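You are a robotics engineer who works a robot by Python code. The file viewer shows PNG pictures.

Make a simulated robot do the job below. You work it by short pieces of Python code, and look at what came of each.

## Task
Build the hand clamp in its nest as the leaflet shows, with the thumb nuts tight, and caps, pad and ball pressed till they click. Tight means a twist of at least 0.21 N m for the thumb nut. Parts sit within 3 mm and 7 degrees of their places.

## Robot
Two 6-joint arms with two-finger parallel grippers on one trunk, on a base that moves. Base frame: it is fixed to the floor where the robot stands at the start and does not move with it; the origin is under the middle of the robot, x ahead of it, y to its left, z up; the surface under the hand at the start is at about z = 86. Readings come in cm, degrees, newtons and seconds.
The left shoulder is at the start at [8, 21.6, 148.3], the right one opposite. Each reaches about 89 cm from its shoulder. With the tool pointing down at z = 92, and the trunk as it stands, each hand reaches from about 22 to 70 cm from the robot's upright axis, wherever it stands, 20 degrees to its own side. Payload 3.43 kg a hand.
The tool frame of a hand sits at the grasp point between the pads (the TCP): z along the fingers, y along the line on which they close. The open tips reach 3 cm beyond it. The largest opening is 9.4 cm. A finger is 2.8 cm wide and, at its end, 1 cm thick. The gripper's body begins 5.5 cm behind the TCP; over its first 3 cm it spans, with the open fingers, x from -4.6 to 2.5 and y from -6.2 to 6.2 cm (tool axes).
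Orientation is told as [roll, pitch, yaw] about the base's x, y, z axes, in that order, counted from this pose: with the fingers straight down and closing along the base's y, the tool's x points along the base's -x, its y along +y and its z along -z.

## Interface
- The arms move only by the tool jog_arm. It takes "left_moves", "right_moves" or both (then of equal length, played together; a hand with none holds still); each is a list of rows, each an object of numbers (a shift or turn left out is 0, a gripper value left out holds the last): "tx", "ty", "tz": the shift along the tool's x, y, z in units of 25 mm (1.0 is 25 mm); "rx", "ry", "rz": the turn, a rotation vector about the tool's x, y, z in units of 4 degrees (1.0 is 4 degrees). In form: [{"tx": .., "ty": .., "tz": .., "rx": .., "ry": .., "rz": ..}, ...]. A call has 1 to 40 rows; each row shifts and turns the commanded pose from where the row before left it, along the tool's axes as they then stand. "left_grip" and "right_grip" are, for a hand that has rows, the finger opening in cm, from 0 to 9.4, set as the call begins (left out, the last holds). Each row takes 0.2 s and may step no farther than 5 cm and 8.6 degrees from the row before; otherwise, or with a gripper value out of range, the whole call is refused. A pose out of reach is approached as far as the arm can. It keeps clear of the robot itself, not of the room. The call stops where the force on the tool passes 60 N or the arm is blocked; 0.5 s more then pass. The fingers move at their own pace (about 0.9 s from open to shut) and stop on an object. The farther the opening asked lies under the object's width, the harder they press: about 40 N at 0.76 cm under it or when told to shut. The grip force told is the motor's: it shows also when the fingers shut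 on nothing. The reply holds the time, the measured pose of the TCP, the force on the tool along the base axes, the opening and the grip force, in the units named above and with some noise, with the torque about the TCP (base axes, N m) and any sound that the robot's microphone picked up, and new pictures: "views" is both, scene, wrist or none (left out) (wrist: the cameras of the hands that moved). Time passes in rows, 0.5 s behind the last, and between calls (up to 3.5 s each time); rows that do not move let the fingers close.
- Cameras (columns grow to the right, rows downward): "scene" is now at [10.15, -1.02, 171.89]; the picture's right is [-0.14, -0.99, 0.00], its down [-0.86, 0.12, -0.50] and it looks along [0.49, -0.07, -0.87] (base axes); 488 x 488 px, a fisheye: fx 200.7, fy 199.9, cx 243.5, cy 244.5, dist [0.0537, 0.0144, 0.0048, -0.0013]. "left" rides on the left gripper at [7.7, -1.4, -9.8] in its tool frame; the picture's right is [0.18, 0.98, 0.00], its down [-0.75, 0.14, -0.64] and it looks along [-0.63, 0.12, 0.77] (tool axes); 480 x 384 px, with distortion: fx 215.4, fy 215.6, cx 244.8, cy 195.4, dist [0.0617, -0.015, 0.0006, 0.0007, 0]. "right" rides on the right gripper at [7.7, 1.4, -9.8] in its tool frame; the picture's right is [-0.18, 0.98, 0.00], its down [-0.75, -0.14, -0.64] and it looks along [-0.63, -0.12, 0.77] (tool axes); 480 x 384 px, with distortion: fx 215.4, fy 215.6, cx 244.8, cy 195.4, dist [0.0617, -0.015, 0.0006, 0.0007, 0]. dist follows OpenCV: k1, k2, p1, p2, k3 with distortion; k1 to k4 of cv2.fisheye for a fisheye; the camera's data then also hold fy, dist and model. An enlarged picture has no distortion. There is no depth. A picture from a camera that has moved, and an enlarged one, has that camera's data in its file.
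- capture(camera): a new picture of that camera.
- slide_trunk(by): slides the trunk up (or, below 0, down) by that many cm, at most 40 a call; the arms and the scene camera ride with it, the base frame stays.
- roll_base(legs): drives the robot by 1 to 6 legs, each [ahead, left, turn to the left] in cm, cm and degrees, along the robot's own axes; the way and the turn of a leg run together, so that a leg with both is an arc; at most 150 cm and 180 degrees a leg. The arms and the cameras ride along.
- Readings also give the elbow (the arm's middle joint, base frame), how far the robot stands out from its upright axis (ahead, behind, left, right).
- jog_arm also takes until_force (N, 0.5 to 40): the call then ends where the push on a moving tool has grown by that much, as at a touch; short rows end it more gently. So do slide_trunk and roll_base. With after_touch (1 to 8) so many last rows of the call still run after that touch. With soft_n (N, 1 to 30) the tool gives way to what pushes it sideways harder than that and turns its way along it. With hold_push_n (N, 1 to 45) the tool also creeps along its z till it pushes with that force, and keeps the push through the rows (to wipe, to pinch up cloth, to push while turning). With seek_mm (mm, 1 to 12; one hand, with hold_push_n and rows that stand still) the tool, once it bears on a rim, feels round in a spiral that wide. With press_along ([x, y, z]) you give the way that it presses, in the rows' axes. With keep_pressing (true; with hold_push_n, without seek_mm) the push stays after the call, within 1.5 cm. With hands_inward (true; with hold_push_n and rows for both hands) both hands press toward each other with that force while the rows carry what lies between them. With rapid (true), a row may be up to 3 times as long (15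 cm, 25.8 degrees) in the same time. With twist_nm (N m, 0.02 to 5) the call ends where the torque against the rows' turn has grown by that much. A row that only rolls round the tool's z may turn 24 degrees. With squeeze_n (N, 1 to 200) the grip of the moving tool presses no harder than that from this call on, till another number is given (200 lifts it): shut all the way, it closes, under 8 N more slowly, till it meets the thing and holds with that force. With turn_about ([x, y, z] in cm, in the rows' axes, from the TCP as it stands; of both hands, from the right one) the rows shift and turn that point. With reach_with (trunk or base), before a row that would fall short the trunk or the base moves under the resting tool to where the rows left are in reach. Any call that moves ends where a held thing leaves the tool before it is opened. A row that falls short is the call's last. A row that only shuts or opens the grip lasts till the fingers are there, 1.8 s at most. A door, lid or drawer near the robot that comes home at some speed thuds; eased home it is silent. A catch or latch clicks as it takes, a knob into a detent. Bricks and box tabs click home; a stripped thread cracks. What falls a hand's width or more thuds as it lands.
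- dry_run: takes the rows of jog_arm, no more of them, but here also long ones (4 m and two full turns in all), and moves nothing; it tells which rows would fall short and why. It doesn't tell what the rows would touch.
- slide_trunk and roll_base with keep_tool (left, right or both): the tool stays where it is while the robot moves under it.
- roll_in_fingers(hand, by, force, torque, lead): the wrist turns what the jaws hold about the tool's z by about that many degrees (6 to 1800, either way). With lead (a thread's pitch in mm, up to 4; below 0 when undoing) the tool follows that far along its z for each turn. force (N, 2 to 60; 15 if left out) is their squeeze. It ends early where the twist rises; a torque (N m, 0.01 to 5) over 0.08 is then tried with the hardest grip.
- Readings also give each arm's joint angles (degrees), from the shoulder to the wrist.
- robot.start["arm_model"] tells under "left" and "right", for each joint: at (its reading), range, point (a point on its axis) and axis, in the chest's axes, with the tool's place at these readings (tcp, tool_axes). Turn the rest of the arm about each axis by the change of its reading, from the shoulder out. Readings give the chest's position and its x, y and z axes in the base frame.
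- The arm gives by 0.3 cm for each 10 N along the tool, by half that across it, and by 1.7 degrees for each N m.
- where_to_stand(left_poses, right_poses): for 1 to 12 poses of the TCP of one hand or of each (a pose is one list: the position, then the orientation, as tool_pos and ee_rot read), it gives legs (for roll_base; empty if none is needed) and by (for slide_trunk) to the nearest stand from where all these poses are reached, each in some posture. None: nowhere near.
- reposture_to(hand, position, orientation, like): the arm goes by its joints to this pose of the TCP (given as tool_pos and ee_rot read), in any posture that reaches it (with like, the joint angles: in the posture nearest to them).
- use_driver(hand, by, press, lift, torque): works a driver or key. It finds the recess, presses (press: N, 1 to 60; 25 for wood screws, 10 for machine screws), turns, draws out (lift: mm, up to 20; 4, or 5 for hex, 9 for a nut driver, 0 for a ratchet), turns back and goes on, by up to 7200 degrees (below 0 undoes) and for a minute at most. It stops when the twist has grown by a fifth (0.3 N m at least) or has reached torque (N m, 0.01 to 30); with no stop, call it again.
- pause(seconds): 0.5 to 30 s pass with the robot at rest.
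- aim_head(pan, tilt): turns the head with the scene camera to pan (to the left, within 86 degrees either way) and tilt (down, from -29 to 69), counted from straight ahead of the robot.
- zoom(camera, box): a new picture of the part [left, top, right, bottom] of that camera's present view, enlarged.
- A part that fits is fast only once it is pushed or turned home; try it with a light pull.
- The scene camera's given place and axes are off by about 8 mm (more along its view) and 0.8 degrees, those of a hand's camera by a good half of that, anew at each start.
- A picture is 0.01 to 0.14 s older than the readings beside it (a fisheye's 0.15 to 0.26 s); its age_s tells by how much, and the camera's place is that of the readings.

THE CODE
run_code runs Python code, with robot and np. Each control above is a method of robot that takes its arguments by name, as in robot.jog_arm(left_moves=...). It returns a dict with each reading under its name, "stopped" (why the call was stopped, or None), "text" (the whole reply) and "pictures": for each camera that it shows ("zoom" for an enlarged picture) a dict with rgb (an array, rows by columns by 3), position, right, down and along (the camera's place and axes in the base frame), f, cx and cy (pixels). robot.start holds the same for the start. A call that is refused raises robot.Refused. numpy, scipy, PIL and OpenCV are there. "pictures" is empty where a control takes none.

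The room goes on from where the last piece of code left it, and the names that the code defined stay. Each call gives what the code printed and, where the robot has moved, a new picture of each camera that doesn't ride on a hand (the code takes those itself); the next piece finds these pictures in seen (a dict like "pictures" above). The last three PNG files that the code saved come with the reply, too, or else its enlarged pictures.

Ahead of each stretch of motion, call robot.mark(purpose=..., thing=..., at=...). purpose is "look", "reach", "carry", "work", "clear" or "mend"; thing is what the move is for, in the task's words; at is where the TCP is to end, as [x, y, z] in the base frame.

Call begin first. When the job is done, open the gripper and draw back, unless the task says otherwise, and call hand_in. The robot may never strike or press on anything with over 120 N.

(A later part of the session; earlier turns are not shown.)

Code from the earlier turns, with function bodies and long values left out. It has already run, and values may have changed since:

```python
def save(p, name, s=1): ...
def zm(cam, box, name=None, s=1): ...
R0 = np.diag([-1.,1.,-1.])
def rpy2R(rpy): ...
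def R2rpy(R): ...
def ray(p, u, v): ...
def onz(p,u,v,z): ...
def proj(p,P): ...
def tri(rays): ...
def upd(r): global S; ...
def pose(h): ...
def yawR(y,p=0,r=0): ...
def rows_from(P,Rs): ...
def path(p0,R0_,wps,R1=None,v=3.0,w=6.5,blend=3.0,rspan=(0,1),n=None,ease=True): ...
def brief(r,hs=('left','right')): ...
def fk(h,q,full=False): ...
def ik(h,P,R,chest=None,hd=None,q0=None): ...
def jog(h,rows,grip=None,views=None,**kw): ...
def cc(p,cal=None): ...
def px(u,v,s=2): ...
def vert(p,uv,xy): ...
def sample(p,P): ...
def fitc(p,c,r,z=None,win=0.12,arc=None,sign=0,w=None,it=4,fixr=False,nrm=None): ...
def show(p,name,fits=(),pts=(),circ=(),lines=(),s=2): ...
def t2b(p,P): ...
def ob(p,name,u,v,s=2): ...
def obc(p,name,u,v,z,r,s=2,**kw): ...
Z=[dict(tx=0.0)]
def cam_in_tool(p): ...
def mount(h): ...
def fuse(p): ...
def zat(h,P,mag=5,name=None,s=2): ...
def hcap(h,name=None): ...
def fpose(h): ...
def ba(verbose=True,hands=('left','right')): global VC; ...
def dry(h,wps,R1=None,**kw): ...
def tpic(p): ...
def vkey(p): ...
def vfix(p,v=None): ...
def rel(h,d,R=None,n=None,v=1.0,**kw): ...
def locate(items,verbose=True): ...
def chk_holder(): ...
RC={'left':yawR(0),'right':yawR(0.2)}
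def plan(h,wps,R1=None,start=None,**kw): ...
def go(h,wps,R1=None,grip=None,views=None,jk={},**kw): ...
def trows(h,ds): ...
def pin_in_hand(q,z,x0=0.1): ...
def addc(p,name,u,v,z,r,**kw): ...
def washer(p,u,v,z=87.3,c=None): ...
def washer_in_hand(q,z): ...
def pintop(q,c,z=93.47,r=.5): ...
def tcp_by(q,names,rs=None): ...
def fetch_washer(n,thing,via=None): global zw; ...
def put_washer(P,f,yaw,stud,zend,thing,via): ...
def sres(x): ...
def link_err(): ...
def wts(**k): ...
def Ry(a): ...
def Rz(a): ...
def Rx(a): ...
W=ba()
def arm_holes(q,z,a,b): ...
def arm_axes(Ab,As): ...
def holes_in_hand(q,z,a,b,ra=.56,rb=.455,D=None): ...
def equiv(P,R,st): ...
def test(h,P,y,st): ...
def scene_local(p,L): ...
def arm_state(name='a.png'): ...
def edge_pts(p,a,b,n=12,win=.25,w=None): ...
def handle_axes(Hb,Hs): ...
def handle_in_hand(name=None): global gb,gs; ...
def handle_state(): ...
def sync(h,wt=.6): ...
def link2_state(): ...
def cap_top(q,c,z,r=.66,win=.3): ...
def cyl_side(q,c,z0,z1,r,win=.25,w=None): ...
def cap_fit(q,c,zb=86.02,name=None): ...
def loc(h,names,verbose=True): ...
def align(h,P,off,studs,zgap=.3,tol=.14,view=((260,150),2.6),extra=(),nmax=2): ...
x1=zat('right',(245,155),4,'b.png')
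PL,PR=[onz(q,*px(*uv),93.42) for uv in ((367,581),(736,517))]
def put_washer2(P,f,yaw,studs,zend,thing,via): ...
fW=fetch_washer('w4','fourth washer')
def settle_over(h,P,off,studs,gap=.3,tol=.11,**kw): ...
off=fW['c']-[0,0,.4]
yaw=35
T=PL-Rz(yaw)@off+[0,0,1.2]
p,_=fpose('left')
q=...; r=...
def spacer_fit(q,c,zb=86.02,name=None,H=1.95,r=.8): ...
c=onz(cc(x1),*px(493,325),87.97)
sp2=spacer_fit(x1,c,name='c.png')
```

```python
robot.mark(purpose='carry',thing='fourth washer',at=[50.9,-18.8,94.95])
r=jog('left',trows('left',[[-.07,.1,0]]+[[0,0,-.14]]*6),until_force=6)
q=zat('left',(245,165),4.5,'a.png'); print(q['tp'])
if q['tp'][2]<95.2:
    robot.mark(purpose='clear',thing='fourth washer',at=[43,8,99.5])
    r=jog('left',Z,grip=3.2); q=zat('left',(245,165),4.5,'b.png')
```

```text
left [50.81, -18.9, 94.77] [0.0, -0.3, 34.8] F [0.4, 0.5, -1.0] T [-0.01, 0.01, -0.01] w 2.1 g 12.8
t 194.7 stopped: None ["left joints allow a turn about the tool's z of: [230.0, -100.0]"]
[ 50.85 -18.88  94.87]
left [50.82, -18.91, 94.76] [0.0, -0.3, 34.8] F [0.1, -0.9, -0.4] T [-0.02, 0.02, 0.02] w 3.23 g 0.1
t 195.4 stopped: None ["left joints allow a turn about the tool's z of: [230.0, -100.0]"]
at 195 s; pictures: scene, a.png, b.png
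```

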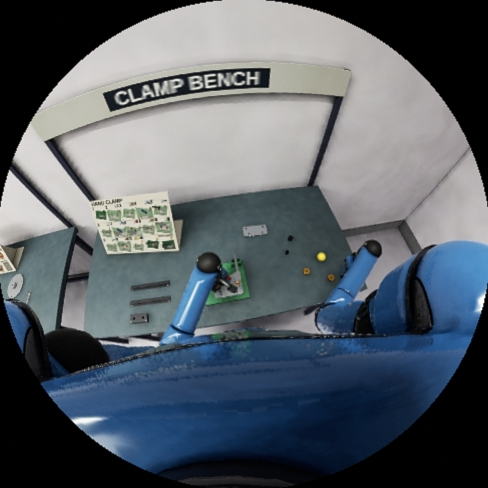

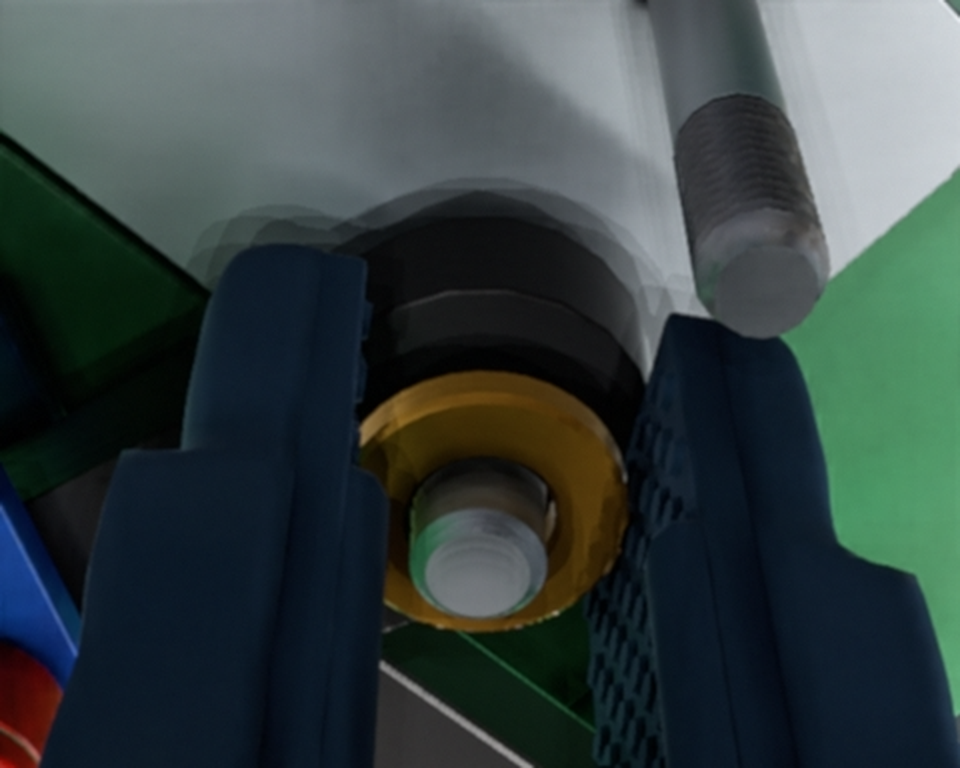

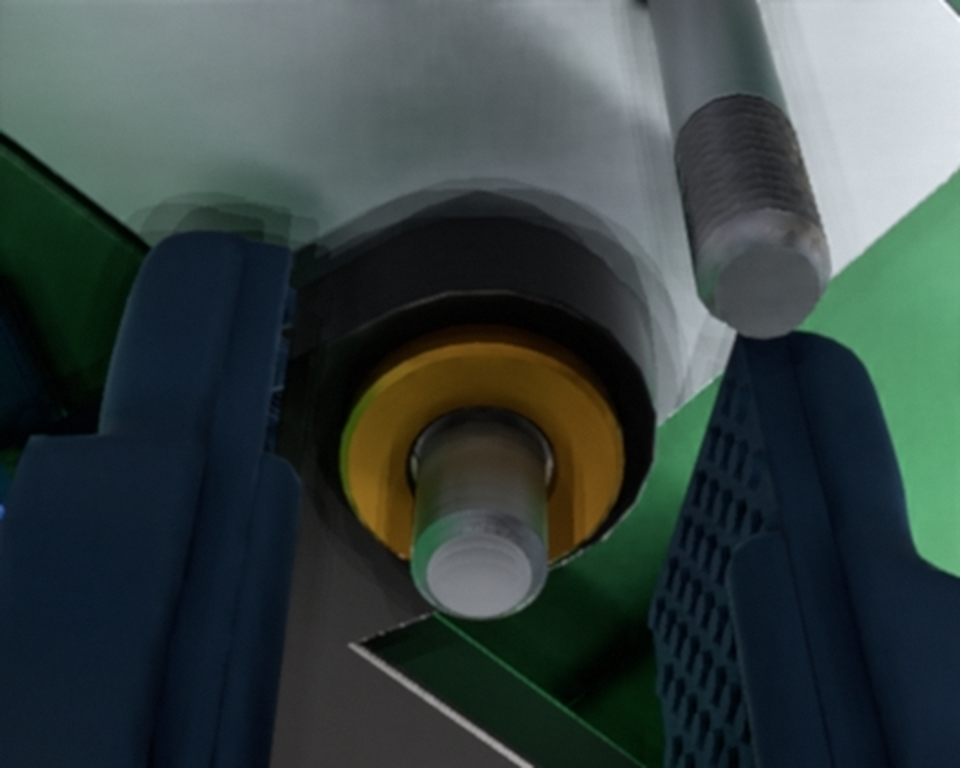

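```python
import inspect
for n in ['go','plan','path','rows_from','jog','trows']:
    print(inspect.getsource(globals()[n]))
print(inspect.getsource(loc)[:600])
zat('scene',[54,-22,91],6,'a.png')
p=hcap('right','b.png')
p=hcap('scene','c.png') if False else None
```

```text
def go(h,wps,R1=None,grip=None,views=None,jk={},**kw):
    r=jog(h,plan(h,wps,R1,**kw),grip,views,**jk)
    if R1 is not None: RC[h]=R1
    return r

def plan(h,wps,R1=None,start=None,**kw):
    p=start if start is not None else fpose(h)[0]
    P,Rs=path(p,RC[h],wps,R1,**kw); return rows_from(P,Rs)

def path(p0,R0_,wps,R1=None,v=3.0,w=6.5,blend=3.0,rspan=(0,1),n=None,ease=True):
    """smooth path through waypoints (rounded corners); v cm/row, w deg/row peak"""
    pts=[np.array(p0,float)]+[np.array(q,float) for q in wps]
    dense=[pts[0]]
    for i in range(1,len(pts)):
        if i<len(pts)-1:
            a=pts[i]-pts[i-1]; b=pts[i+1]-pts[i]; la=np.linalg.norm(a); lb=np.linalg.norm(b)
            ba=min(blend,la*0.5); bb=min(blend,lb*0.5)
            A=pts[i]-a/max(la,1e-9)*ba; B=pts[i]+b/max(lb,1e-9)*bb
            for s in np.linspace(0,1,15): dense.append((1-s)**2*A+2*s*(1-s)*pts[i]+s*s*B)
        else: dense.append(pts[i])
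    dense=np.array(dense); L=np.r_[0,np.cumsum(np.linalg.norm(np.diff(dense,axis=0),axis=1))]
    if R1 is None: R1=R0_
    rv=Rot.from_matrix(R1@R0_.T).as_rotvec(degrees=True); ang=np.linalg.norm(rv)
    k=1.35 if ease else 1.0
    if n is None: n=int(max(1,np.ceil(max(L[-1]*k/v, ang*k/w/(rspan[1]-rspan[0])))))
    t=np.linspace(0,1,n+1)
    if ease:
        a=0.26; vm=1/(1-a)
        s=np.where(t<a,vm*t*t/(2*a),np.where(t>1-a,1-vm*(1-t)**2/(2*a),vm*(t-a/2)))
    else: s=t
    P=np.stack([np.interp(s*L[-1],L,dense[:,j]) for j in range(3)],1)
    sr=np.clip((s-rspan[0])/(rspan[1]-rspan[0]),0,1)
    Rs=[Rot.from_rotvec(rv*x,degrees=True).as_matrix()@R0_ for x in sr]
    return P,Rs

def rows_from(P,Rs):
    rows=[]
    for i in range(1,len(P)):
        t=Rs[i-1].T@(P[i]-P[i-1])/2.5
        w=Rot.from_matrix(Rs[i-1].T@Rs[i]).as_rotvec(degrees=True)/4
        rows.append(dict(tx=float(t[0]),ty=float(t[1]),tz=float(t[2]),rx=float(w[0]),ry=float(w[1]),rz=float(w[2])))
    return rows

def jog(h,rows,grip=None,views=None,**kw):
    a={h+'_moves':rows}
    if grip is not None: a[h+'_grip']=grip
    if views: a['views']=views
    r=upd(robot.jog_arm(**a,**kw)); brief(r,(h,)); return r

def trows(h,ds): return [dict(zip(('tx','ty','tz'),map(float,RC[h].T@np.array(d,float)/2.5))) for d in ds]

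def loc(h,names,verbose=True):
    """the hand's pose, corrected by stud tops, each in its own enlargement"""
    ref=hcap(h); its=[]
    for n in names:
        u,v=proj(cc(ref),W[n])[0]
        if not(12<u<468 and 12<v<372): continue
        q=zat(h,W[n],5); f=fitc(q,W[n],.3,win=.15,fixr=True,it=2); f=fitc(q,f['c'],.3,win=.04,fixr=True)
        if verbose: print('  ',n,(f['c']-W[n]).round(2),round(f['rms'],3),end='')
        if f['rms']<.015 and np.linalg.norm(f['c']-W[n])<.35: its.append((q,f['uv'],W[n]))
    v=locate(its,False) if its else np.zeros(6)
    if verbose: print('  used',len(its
at 195 s; pictures: a.png, b.png
```

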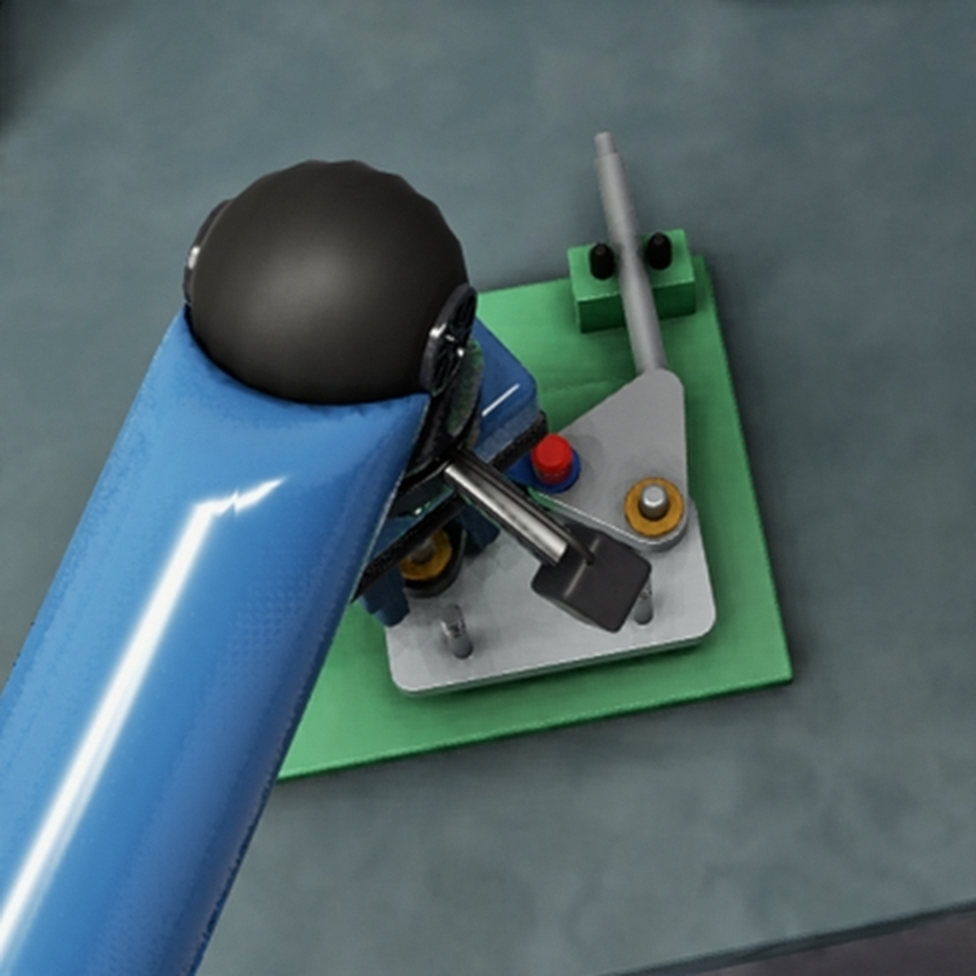

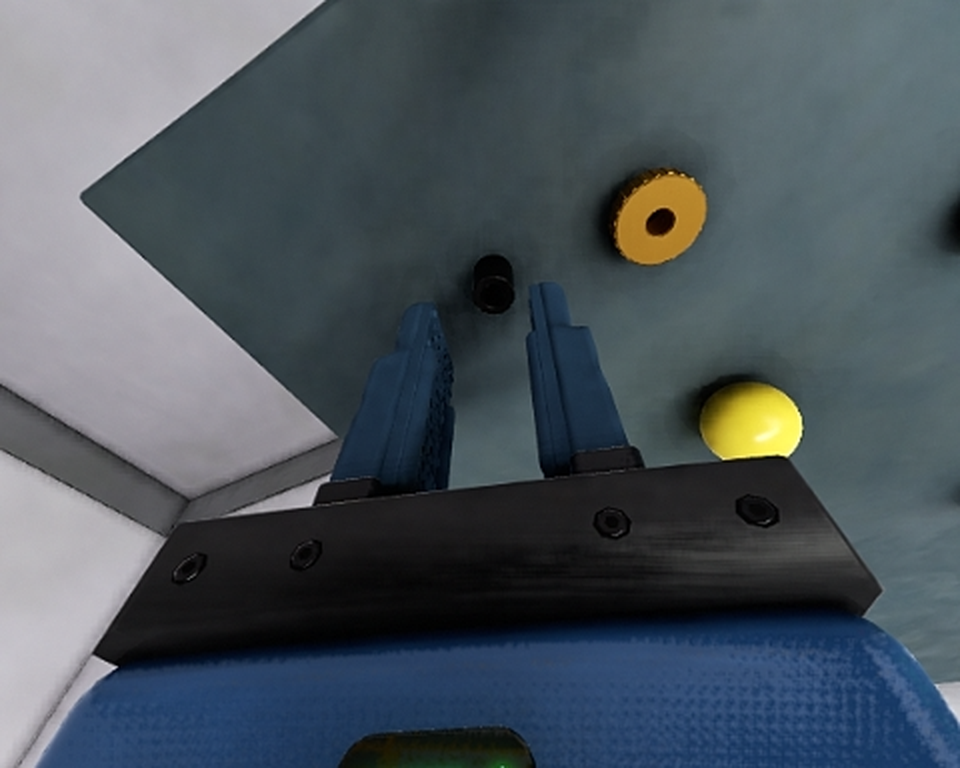

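```python
q=zat('right',np.r_[sp2[:2],87],5); c=spacer_fit(q,sp2,name='a.png')
pr,Rr=fpose('right'); pl,Rl=fpose('left'); print(c,pr,R2rpy(Rr),R2rpy(RC['right']),pl,R2rpy(RC['left']))
if np.linalg.norm(c[:2]-np.array(sp2)[:2])<.2:
    tgt=np.r_[(c[:2]+np.array(sp2)[:2])/2,89.9]
    robot.mark(purpose='reach',thing='spacer',at=list(map(float,tgt)))
    rr=plan('right',[np.r_[tgt[:2],91.6],tgt],start=pr,n=4,blend=.5)
    rl=plan('left',[pl+[0,0,4.2]],start=pl,n=4)
    r=upd(robot.jog_arm(left_moves=rl,right_moves=rr,until_force=8)); brief(r)
    q=zat('right',np.r_[sp2[:2],87],4,'b.png'); print(fpose('right')[0])
```

```text
spacer [ 47.97 -77.3   86.06] 0.002 [ 47.99 -77.31  87.93] 0.002
[ 47.98 -77.31  86.02] [ 48.13 -77.59  92.98] [  0.14  -0.01 -14.85] [  0.   0. -15.] [ 50.87 -18.89  94.85] [ 0.  0. 35.]
left [50.87, -18.69, 99.1] [0.0, -0.3, 34.8] F [-0.4, 0.4, 0.2] T [0.03, -0.01, 0.02] w 3.23 g 0.1
right [48.01, -77.26, 90.02] [0.1, 0.0, -14.9] F [0.2, -0.6, 0.3] T [-0.02, -0.03, -0.05] w 2.95 g 0.1
t 197.6 stopped: None ["left joints allow a turn about the tool's z of: [230.0, -100.0]", "right joints allow a turn about the tool's z of: [200.0, -130.0]"]
[ 47.95 -77.21  90.02]
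at 198 s; pictures: scene, a.png, b.png
```

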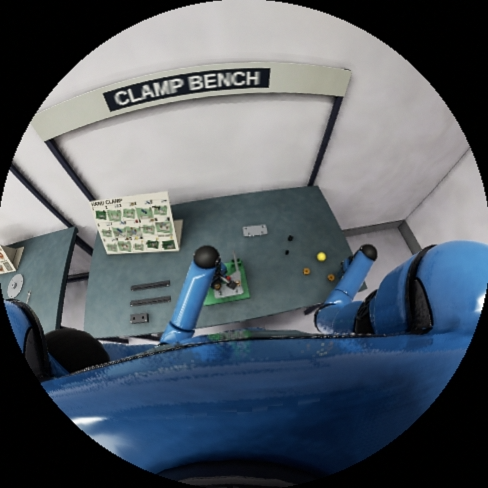

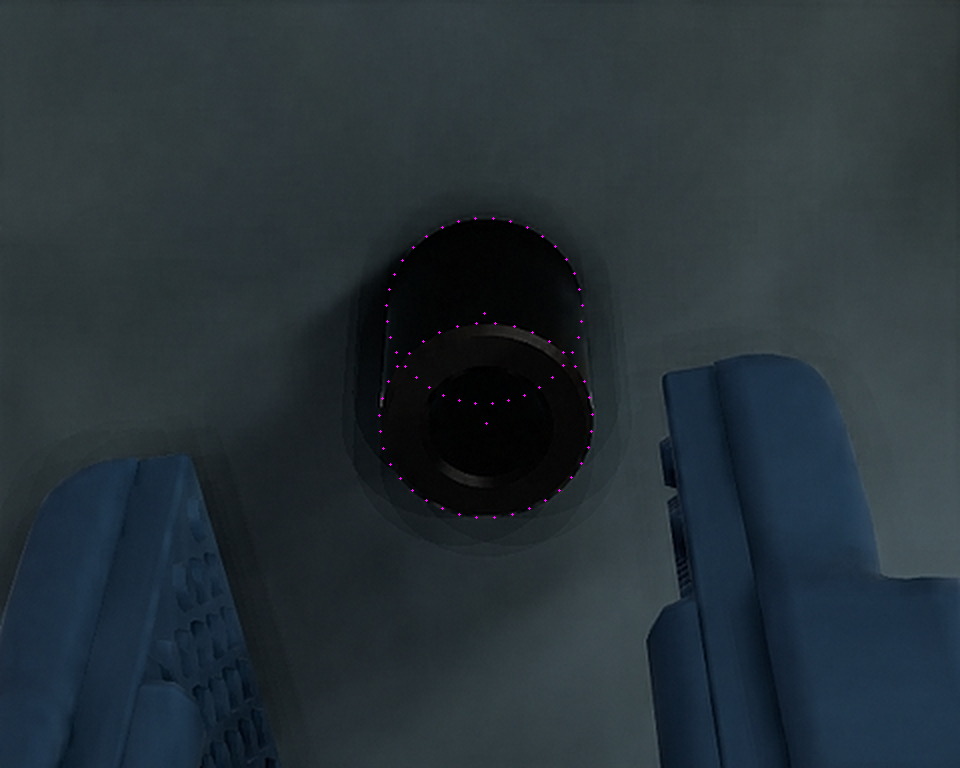

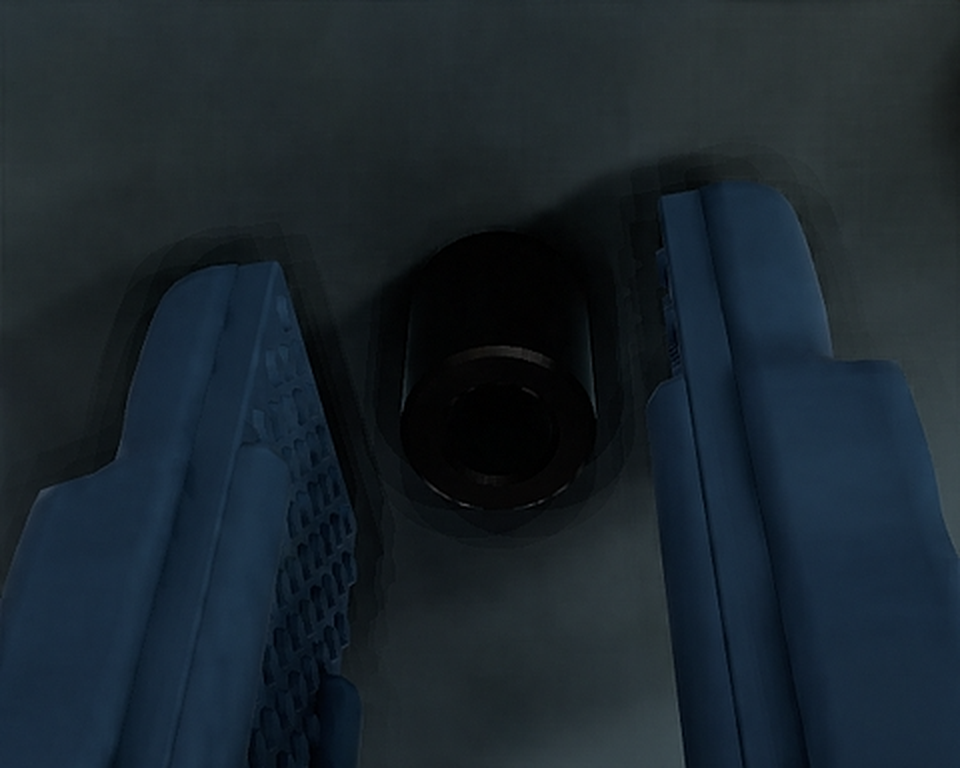

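```python
r=jog('right',Z,grip=0,squeeze_n=20)
q=zat('right',np.r_[sp2[:2],87],5); t=tpic(q)
pr=fpose('right')[0]; zb=86.02-pr[2]
off=spacer_fit(t,[0,0],zb=zb,name='a.png'); print(off,pr)
for st,y in (('sR',-14),('sL',18)):
    for z in (99.9,100.3): print(st,z,ik('right',np.r_[W[st][:2],z],yawR(y)))
print(ik('left',[43,12,99.5],yawR(35)))
```

```text
right [47.98, -77.29, 89.99] [0.1, 0.1, -14.9] F [-0.4, -0.2, 0.4] T [0.01, 0.03, -0.01] w 1.44 g 17.3
t 198.8 stopped: None ["right joints allow a turn about the tool's z of: [200.0, -130.0]"]
spacer [-0.21 -0.02 -3.93] 0.03 [ 0.07 -0.02 -2.06] 0.015
[-0.07 -0.02 -3.97] [ 47.92 -77.24  89.99]
sR 99.9 (array([ -36.9,   -4.1,    0. ,  116.3,    0. , -112.2,   51. ]), 0.0, 2.8)
sR 100.3 (array([ -36.9,   -3.9,    0. ,  116.8,    0. , -112.9,   51. ]), 0.0, 2.1)
sL 99.9 (array([ -45.7,    2.4,    0. ,  109. ,    0. , -111.5,   27.8]), 0.0, 3.5)
sL 100.3 (array([ -45.7,    2.6,    0. ,  109.6,    0. , -112.2,   27.8]), 0.0, 2.8)
(array([  35.2,  -14.9,    0. ,  125.5,   -0. , -110.6,   -0.3]), 0.0, 4.4)
at 199 s; pictures: scene, a.png
```

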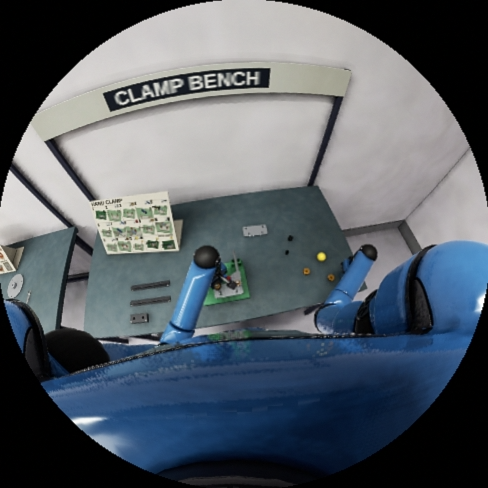

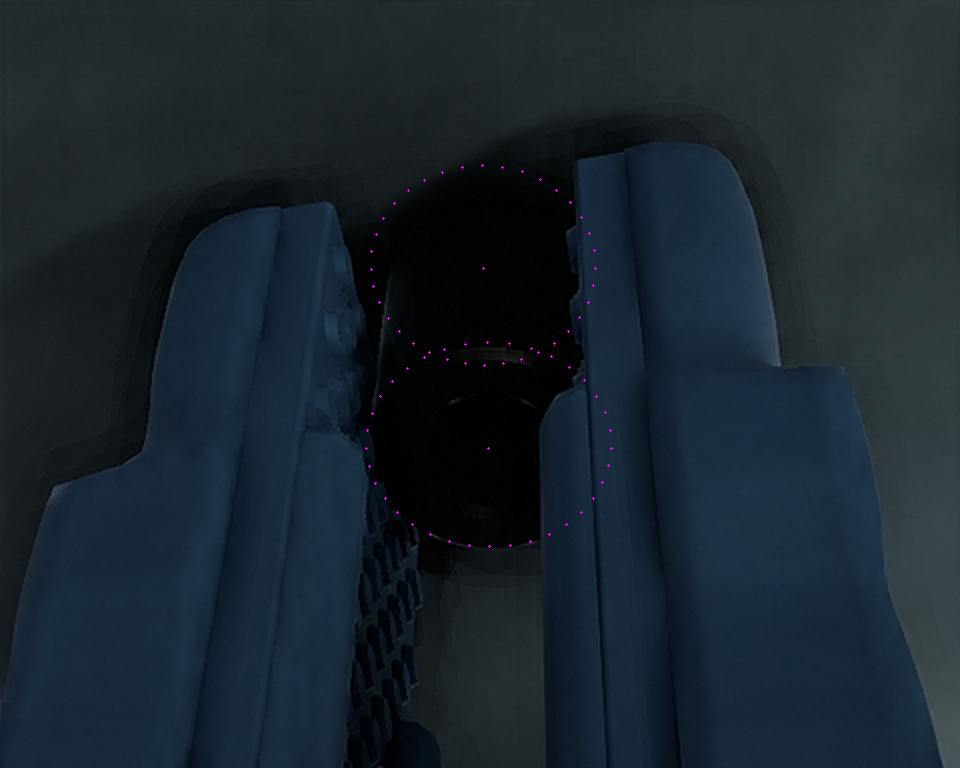

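```python
sync('right'); sync('left')
pr=fpose('right')[0]; pl=fpose('left')[0]
off=np.array([.06,0,-3.97]); R1=yawR(-14)
tgt=W['sR']+[0,0,1.0]-R1@R0@off
robot.mark(purpose='carry',thing='spacer',at=list(map(float,tgt-[0,0,5.67])))
rr=plan('right',[pr+[0,0,6],[48.0,-45,99.9],tgt],R1,start=pr,v=3.6,blend=5); n=len(rr)
rl=plan('left',[[47,-5,99.5],[43,12,99.5]],start=pl,n=n-7)+Z*7
r=upd(robot.jog_arm(left_moves=rl,right_moves=rr)); brief(r); RC['right']=R1
qq,v=loc('right',['sL','sR']); print(qq['tp'])
q=zat('right',(255,165),5); t=tpic(q); o=spacer_fit(t,[0,0],zb=-3.97,name='a.png')
hcap('right','b.png')
```

```text
left [42.88, 11.93, 99.35] [0.0, -0.3, 34.8] F [-0.3, 0.2, -0.1] T [0.01, 0.01, -0.02] w 3.23 g 0.1
right [47.89, -26.67, 99.83] [-0.1, 0.0, -13.8] F [-0.3, -0.3, 0.2] T [-0.01, 0.02, 0.02] w 1.44 g 17.4
t 203.4 stopped: None ["left joints allow a turn about the tool's z of: [170.0, -170.0]", "right joints allow a turn about the tool's z of: [120.0, -220.0]"]
   sL [-0.07 -0.03  0.  ] 0.006   sR [-0.05  0.03  0.  ] 0.006  used 2
[ 47.85 -26.62  99.87]
spacer [ 0.05  0.03 -3.93] 0.002 [ 0.08 -0.01 -2.06] 0.011
at 203 s; pictures: scene, a.png, b.png
```

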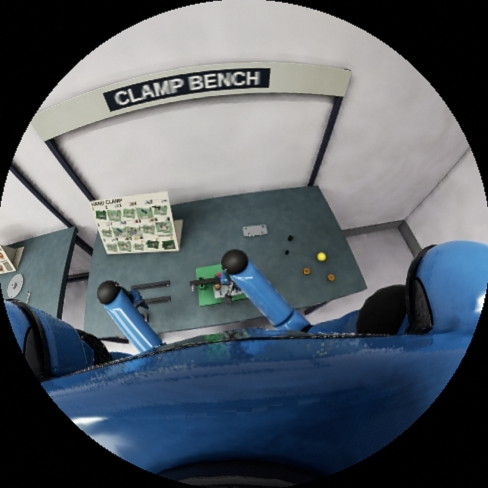

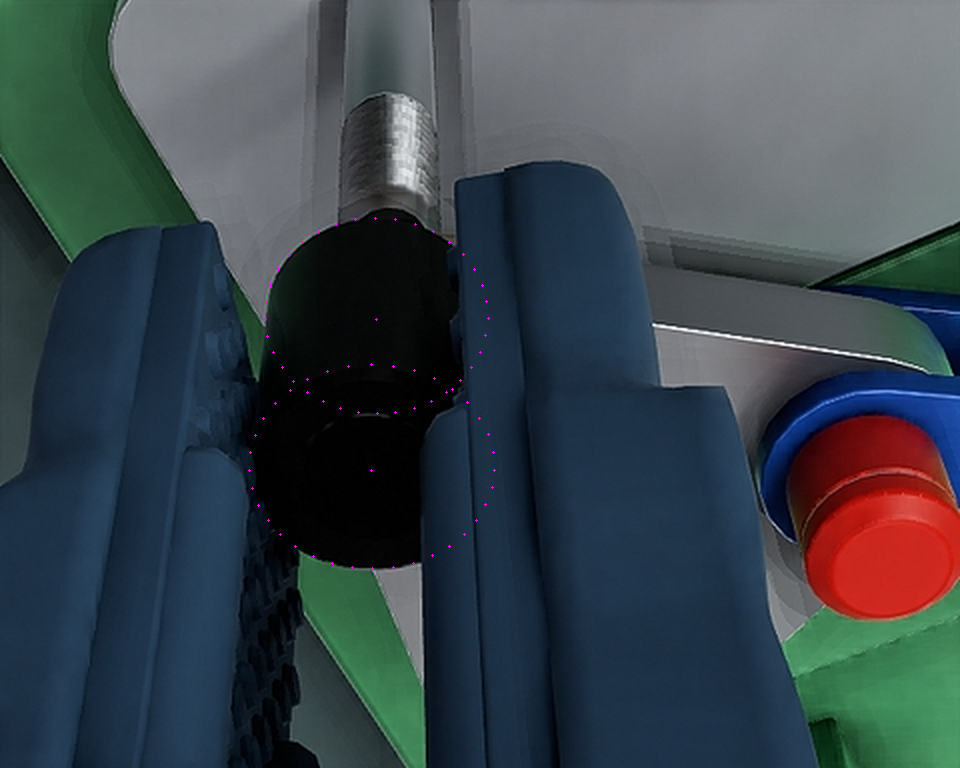

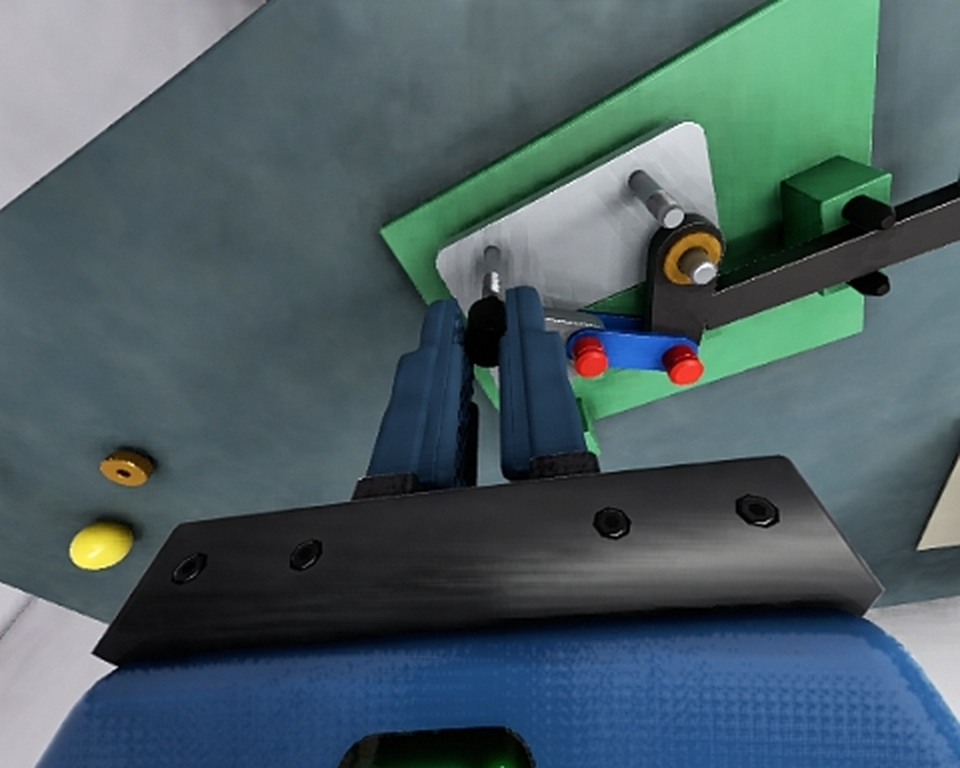

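```python
off=np.array([.06,.01,-3.97])
d=W['sR']-(qq['tp']+qq['tR']@R0@off); print(d)
jog('right',trows('right',[[d[0]*.45,d[1]*.45,(d[2]+.3)/2]]*2))
qq,v=loc('right',['sL']); X=qq['tp']+qq['tR']@R0@off; print('d',W['sR']-X)
def stud_check(h,st,v,name):
    q=vfix(zat(h,W[st]-[0,0,1.6],4.5),v)
    a=np.degrees(np.arctan2(*(W[st][:2]-cc(q)['position'][:2])[::-1]))
    f=fitc(q,np.r_[W[st][:2],90.2],.4,arc=(a+110,a+250),win=.2,fixr=True); print('foot',(f['c']-W[st]).round(2),round(f['rms'],3))
    show(q,name,[f],circ=[(W[st]-[0,0,z],.4) for z in (.1,1.5,3)]); return f
f=stud_check('right','sR',v,'a.png')
```

```text
[-0.01  0.1  -1.03]
right [47.7, -26.51, 99.07] [-0.1, 0.0, -13.8] F [-0.1, 0.6, -1.0] T [-0.03, 0.01, 0.02] w 1.44 g 17.5
t 204.2 stopped: None ["right joints allow a turn about the tool's z of: [120.0, -220.0]"]
   sL [-0.24 -0.02  0.  ] 0.006  used 1
d [ 0.06 -0.06 -0.3 ]
foot [ 0.02  0.01 -4.67] 0.006
at 204 s; pictures: scene, a.png
```

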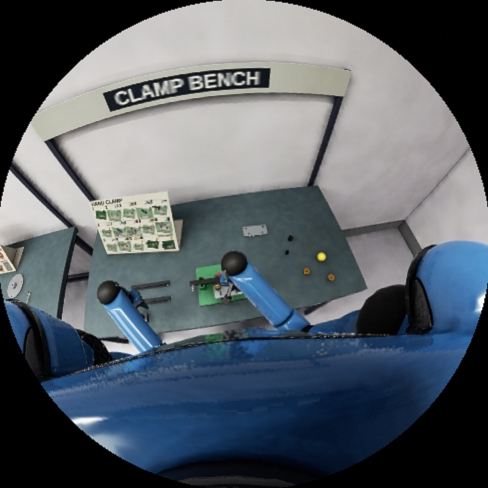

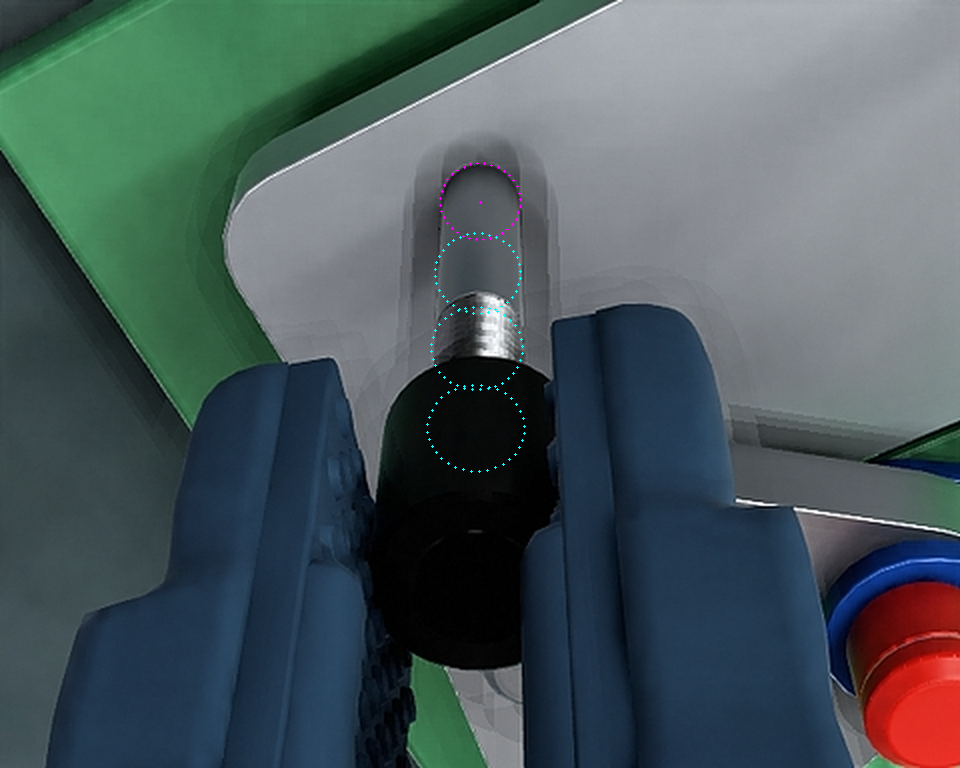

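```python
d=W['sR']-X
r=jog('right',trows('right',[[d[0]*.4,d[1]*.4,-.25],[0,0,-.25],[0,0,-.3]]+[[0,0,-.5]]*7+[[0,0,-.3],[0,0,-.25],[0,0,-.2]]),until_force=7)
qq,v=loc('right',['sL']); X=qq['tp']+qq['tR']@R0@off; print('X',X)
zat('right',(255,165),3,'a.png');
```

```text
right [47.89, -26.41, 97.03] [-0.1, 0.0, -13.8] F [-0.8, -0.5, 1.9] T [-0.05, 0.01, 0.0] w 1.42 g 17.3
t 206.2 stopped: stopped in row 8 (right hand): the force on the tool changed by as much as was asked; the commanded pose now lies on the row's line, as far along as the tool got ["right joints allow a turn about the tool's z of: [120.0, -220.0]", "stopped in row 8 (right hand): the force on the tool changed by as much as was asked; the commanded pose now lies on the row's line, as far along as the tool got"]
   sL [-0.14  0.05  0.  ] 0.006  used 1
X [ 47.96 -26.42  93.07]
at 206 s; pictures: scene, a.png
```

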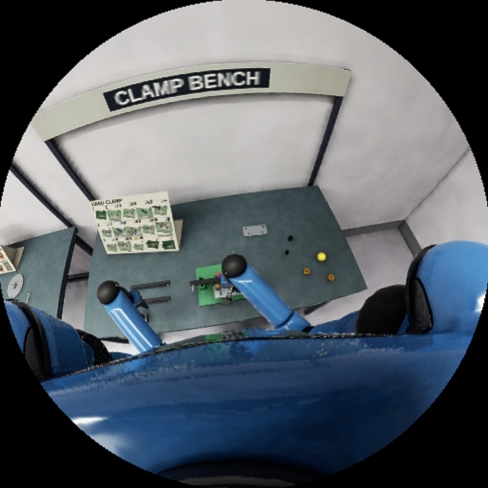

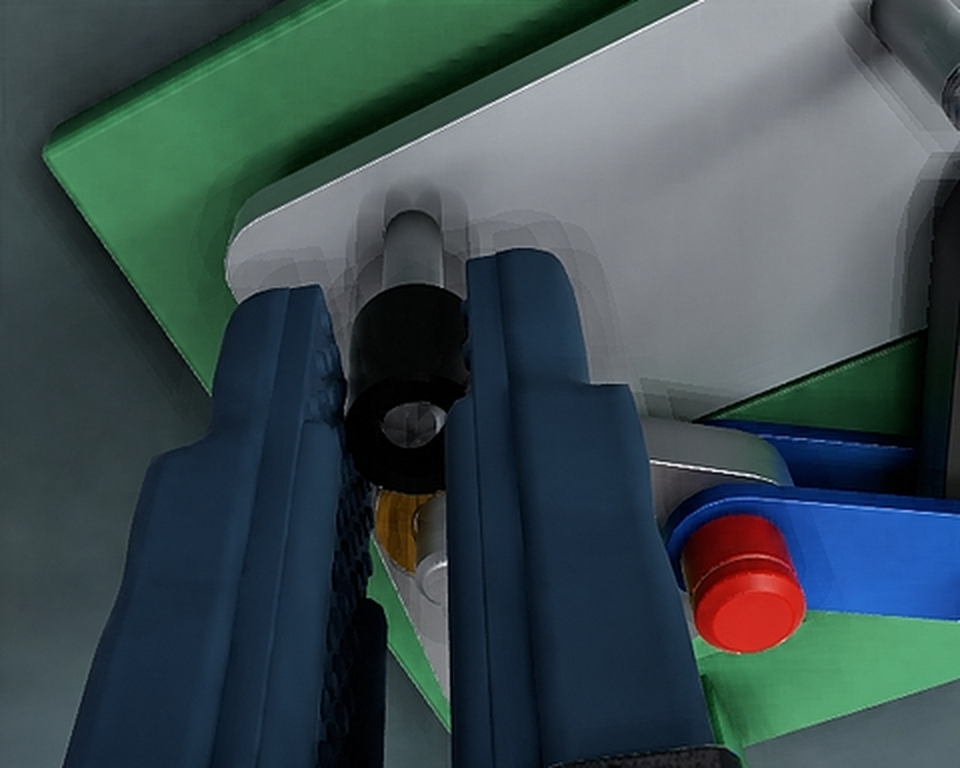

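```python
r=jog('right',trows('right',[[-.04,-.09,-.05],[0,0,-.25],[0,0,-.35]]+[[0,0,-.5]]*3+[[0,0,-.35],[0,0,-.25],[0,0,-.25]]),until_force=8)
qq,v=loc('right',['sL']); X=qq['tp']+qq['tR']@R0@off; print('X',X)
zat('right',(255,165),3,'a.png');
```

```text
right [47.9, -26.48, 94.1] [-0.1, -0.1, -13.8] F [-2.0, 1.4, 0.9] T [0.01, 0.04, 0.0] w 1.42 g 17.1
t 208.4 stopped: None ["right joints allow a turn about the tool's z of: [120.0, -220.0]"]
   sL [-0.13  0.01  0.  ] 0.006  used 1
X [ 47.98 -26.54  90.21]
at 208 s; pictures: scene, a.png
```

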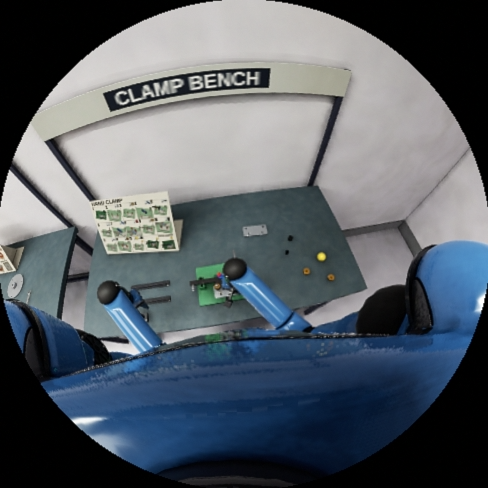

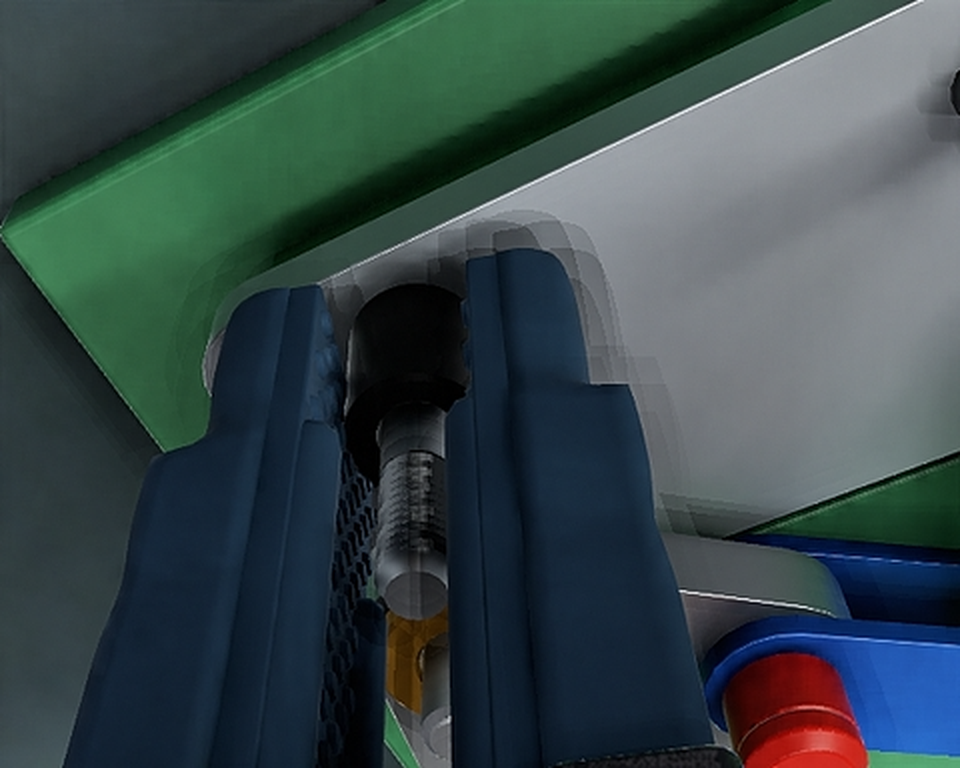

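```python
p=zat('scene',[61,-62,87],5); show(p,'a.png',pts=[np.r_[W['sp1'][:2],87],np.r_[W['pad'][:2],87],W['ball'],W['nut1'],[48.5,-71,87.4]])
zat('scene',(135,225),5,'b.png');
```

```text
at 208 s; pictures: a.png, b.png
```

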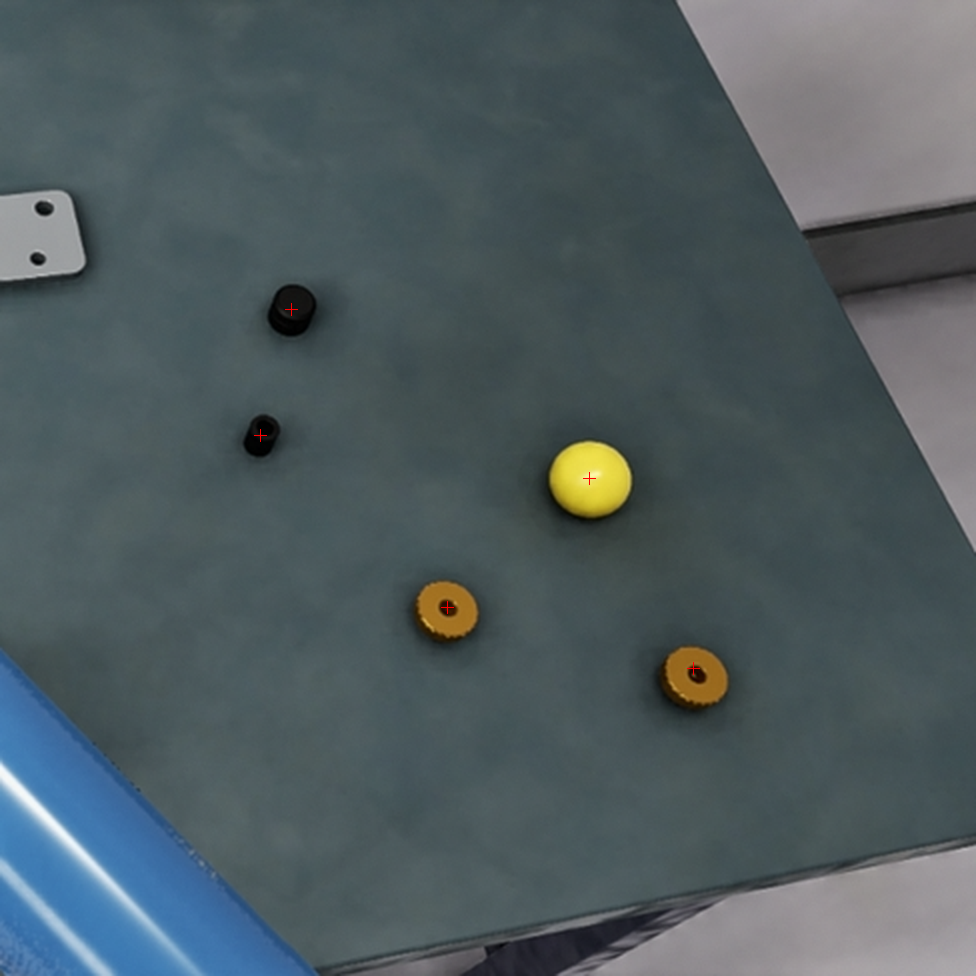

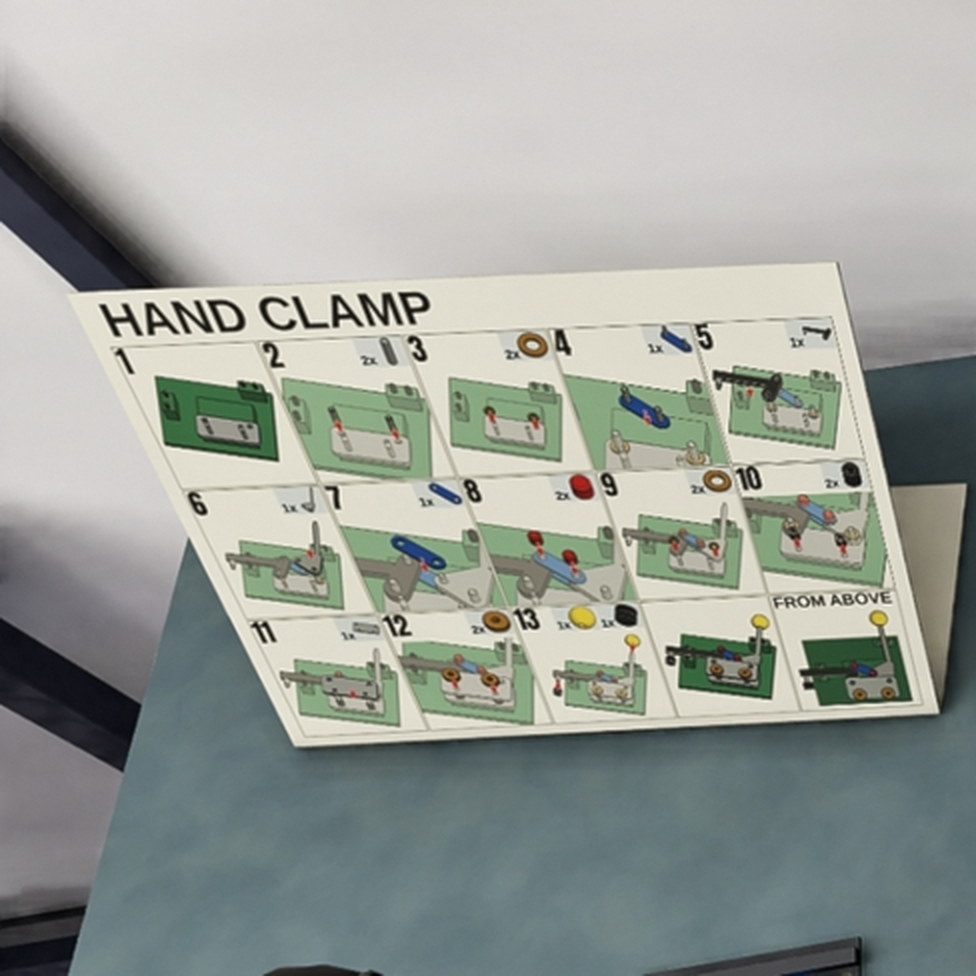

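```python
robot.mark(purpose='clear',thing='spacer',at=[47.9,-26.5,99.3])
jog('right',Z,grip=2.9)
sync('right'); pr=fpose('right')[0]
s1=np.array(W['sp1'])[:2]
robot.mark(purpose='reach',thing='spacer',at=[float(s1[0]),float(s1[1]),90.0])
go('right',[pr+[0,0,5.6],np.r_[s1*.8+pr[:2]*.2,99.3],np.r_[s1,93.0]],yawR(2),start=pr,blend=2.0,rspan=(.15,.95),v=3.2)
q=zat('right',np.r_[s1,87],5); c=spacer_fit(q,s1,name='a.png'); print(fpose('right')[0])
zat('scene',[54,-22,91],9,'b.png');
```

```text
right [47.93, -26.48, 94.05] [-0.1, -0.1, -13.8] F [-0.1, -0.3, -0.3] T [0.0, 0.01, -0.02] w 2.92 g 0.1
t 209.1 stopped: None ["right joints allow a turn about the tool's z of: [120.0, -220.0]"]
right [64.59, -52.95, 92.79] [0.0, 0.3, 2.1] F [-0.7, 0.0, -0.4] T [0.0, -0.02, 0.0] w 2.92 g 0.0
t 212.8 stopped: None ["right joints allow a turn about the tool's z of: [180.0, -160.0]"]
spacer [ 64.54 -52.91  86.06] 0.002 [ 64.56 -52.91  87.93] 0.002
[ 64.47 -52.92  92.78]
at 213 s; pictures: scene, a.png, b.png
```

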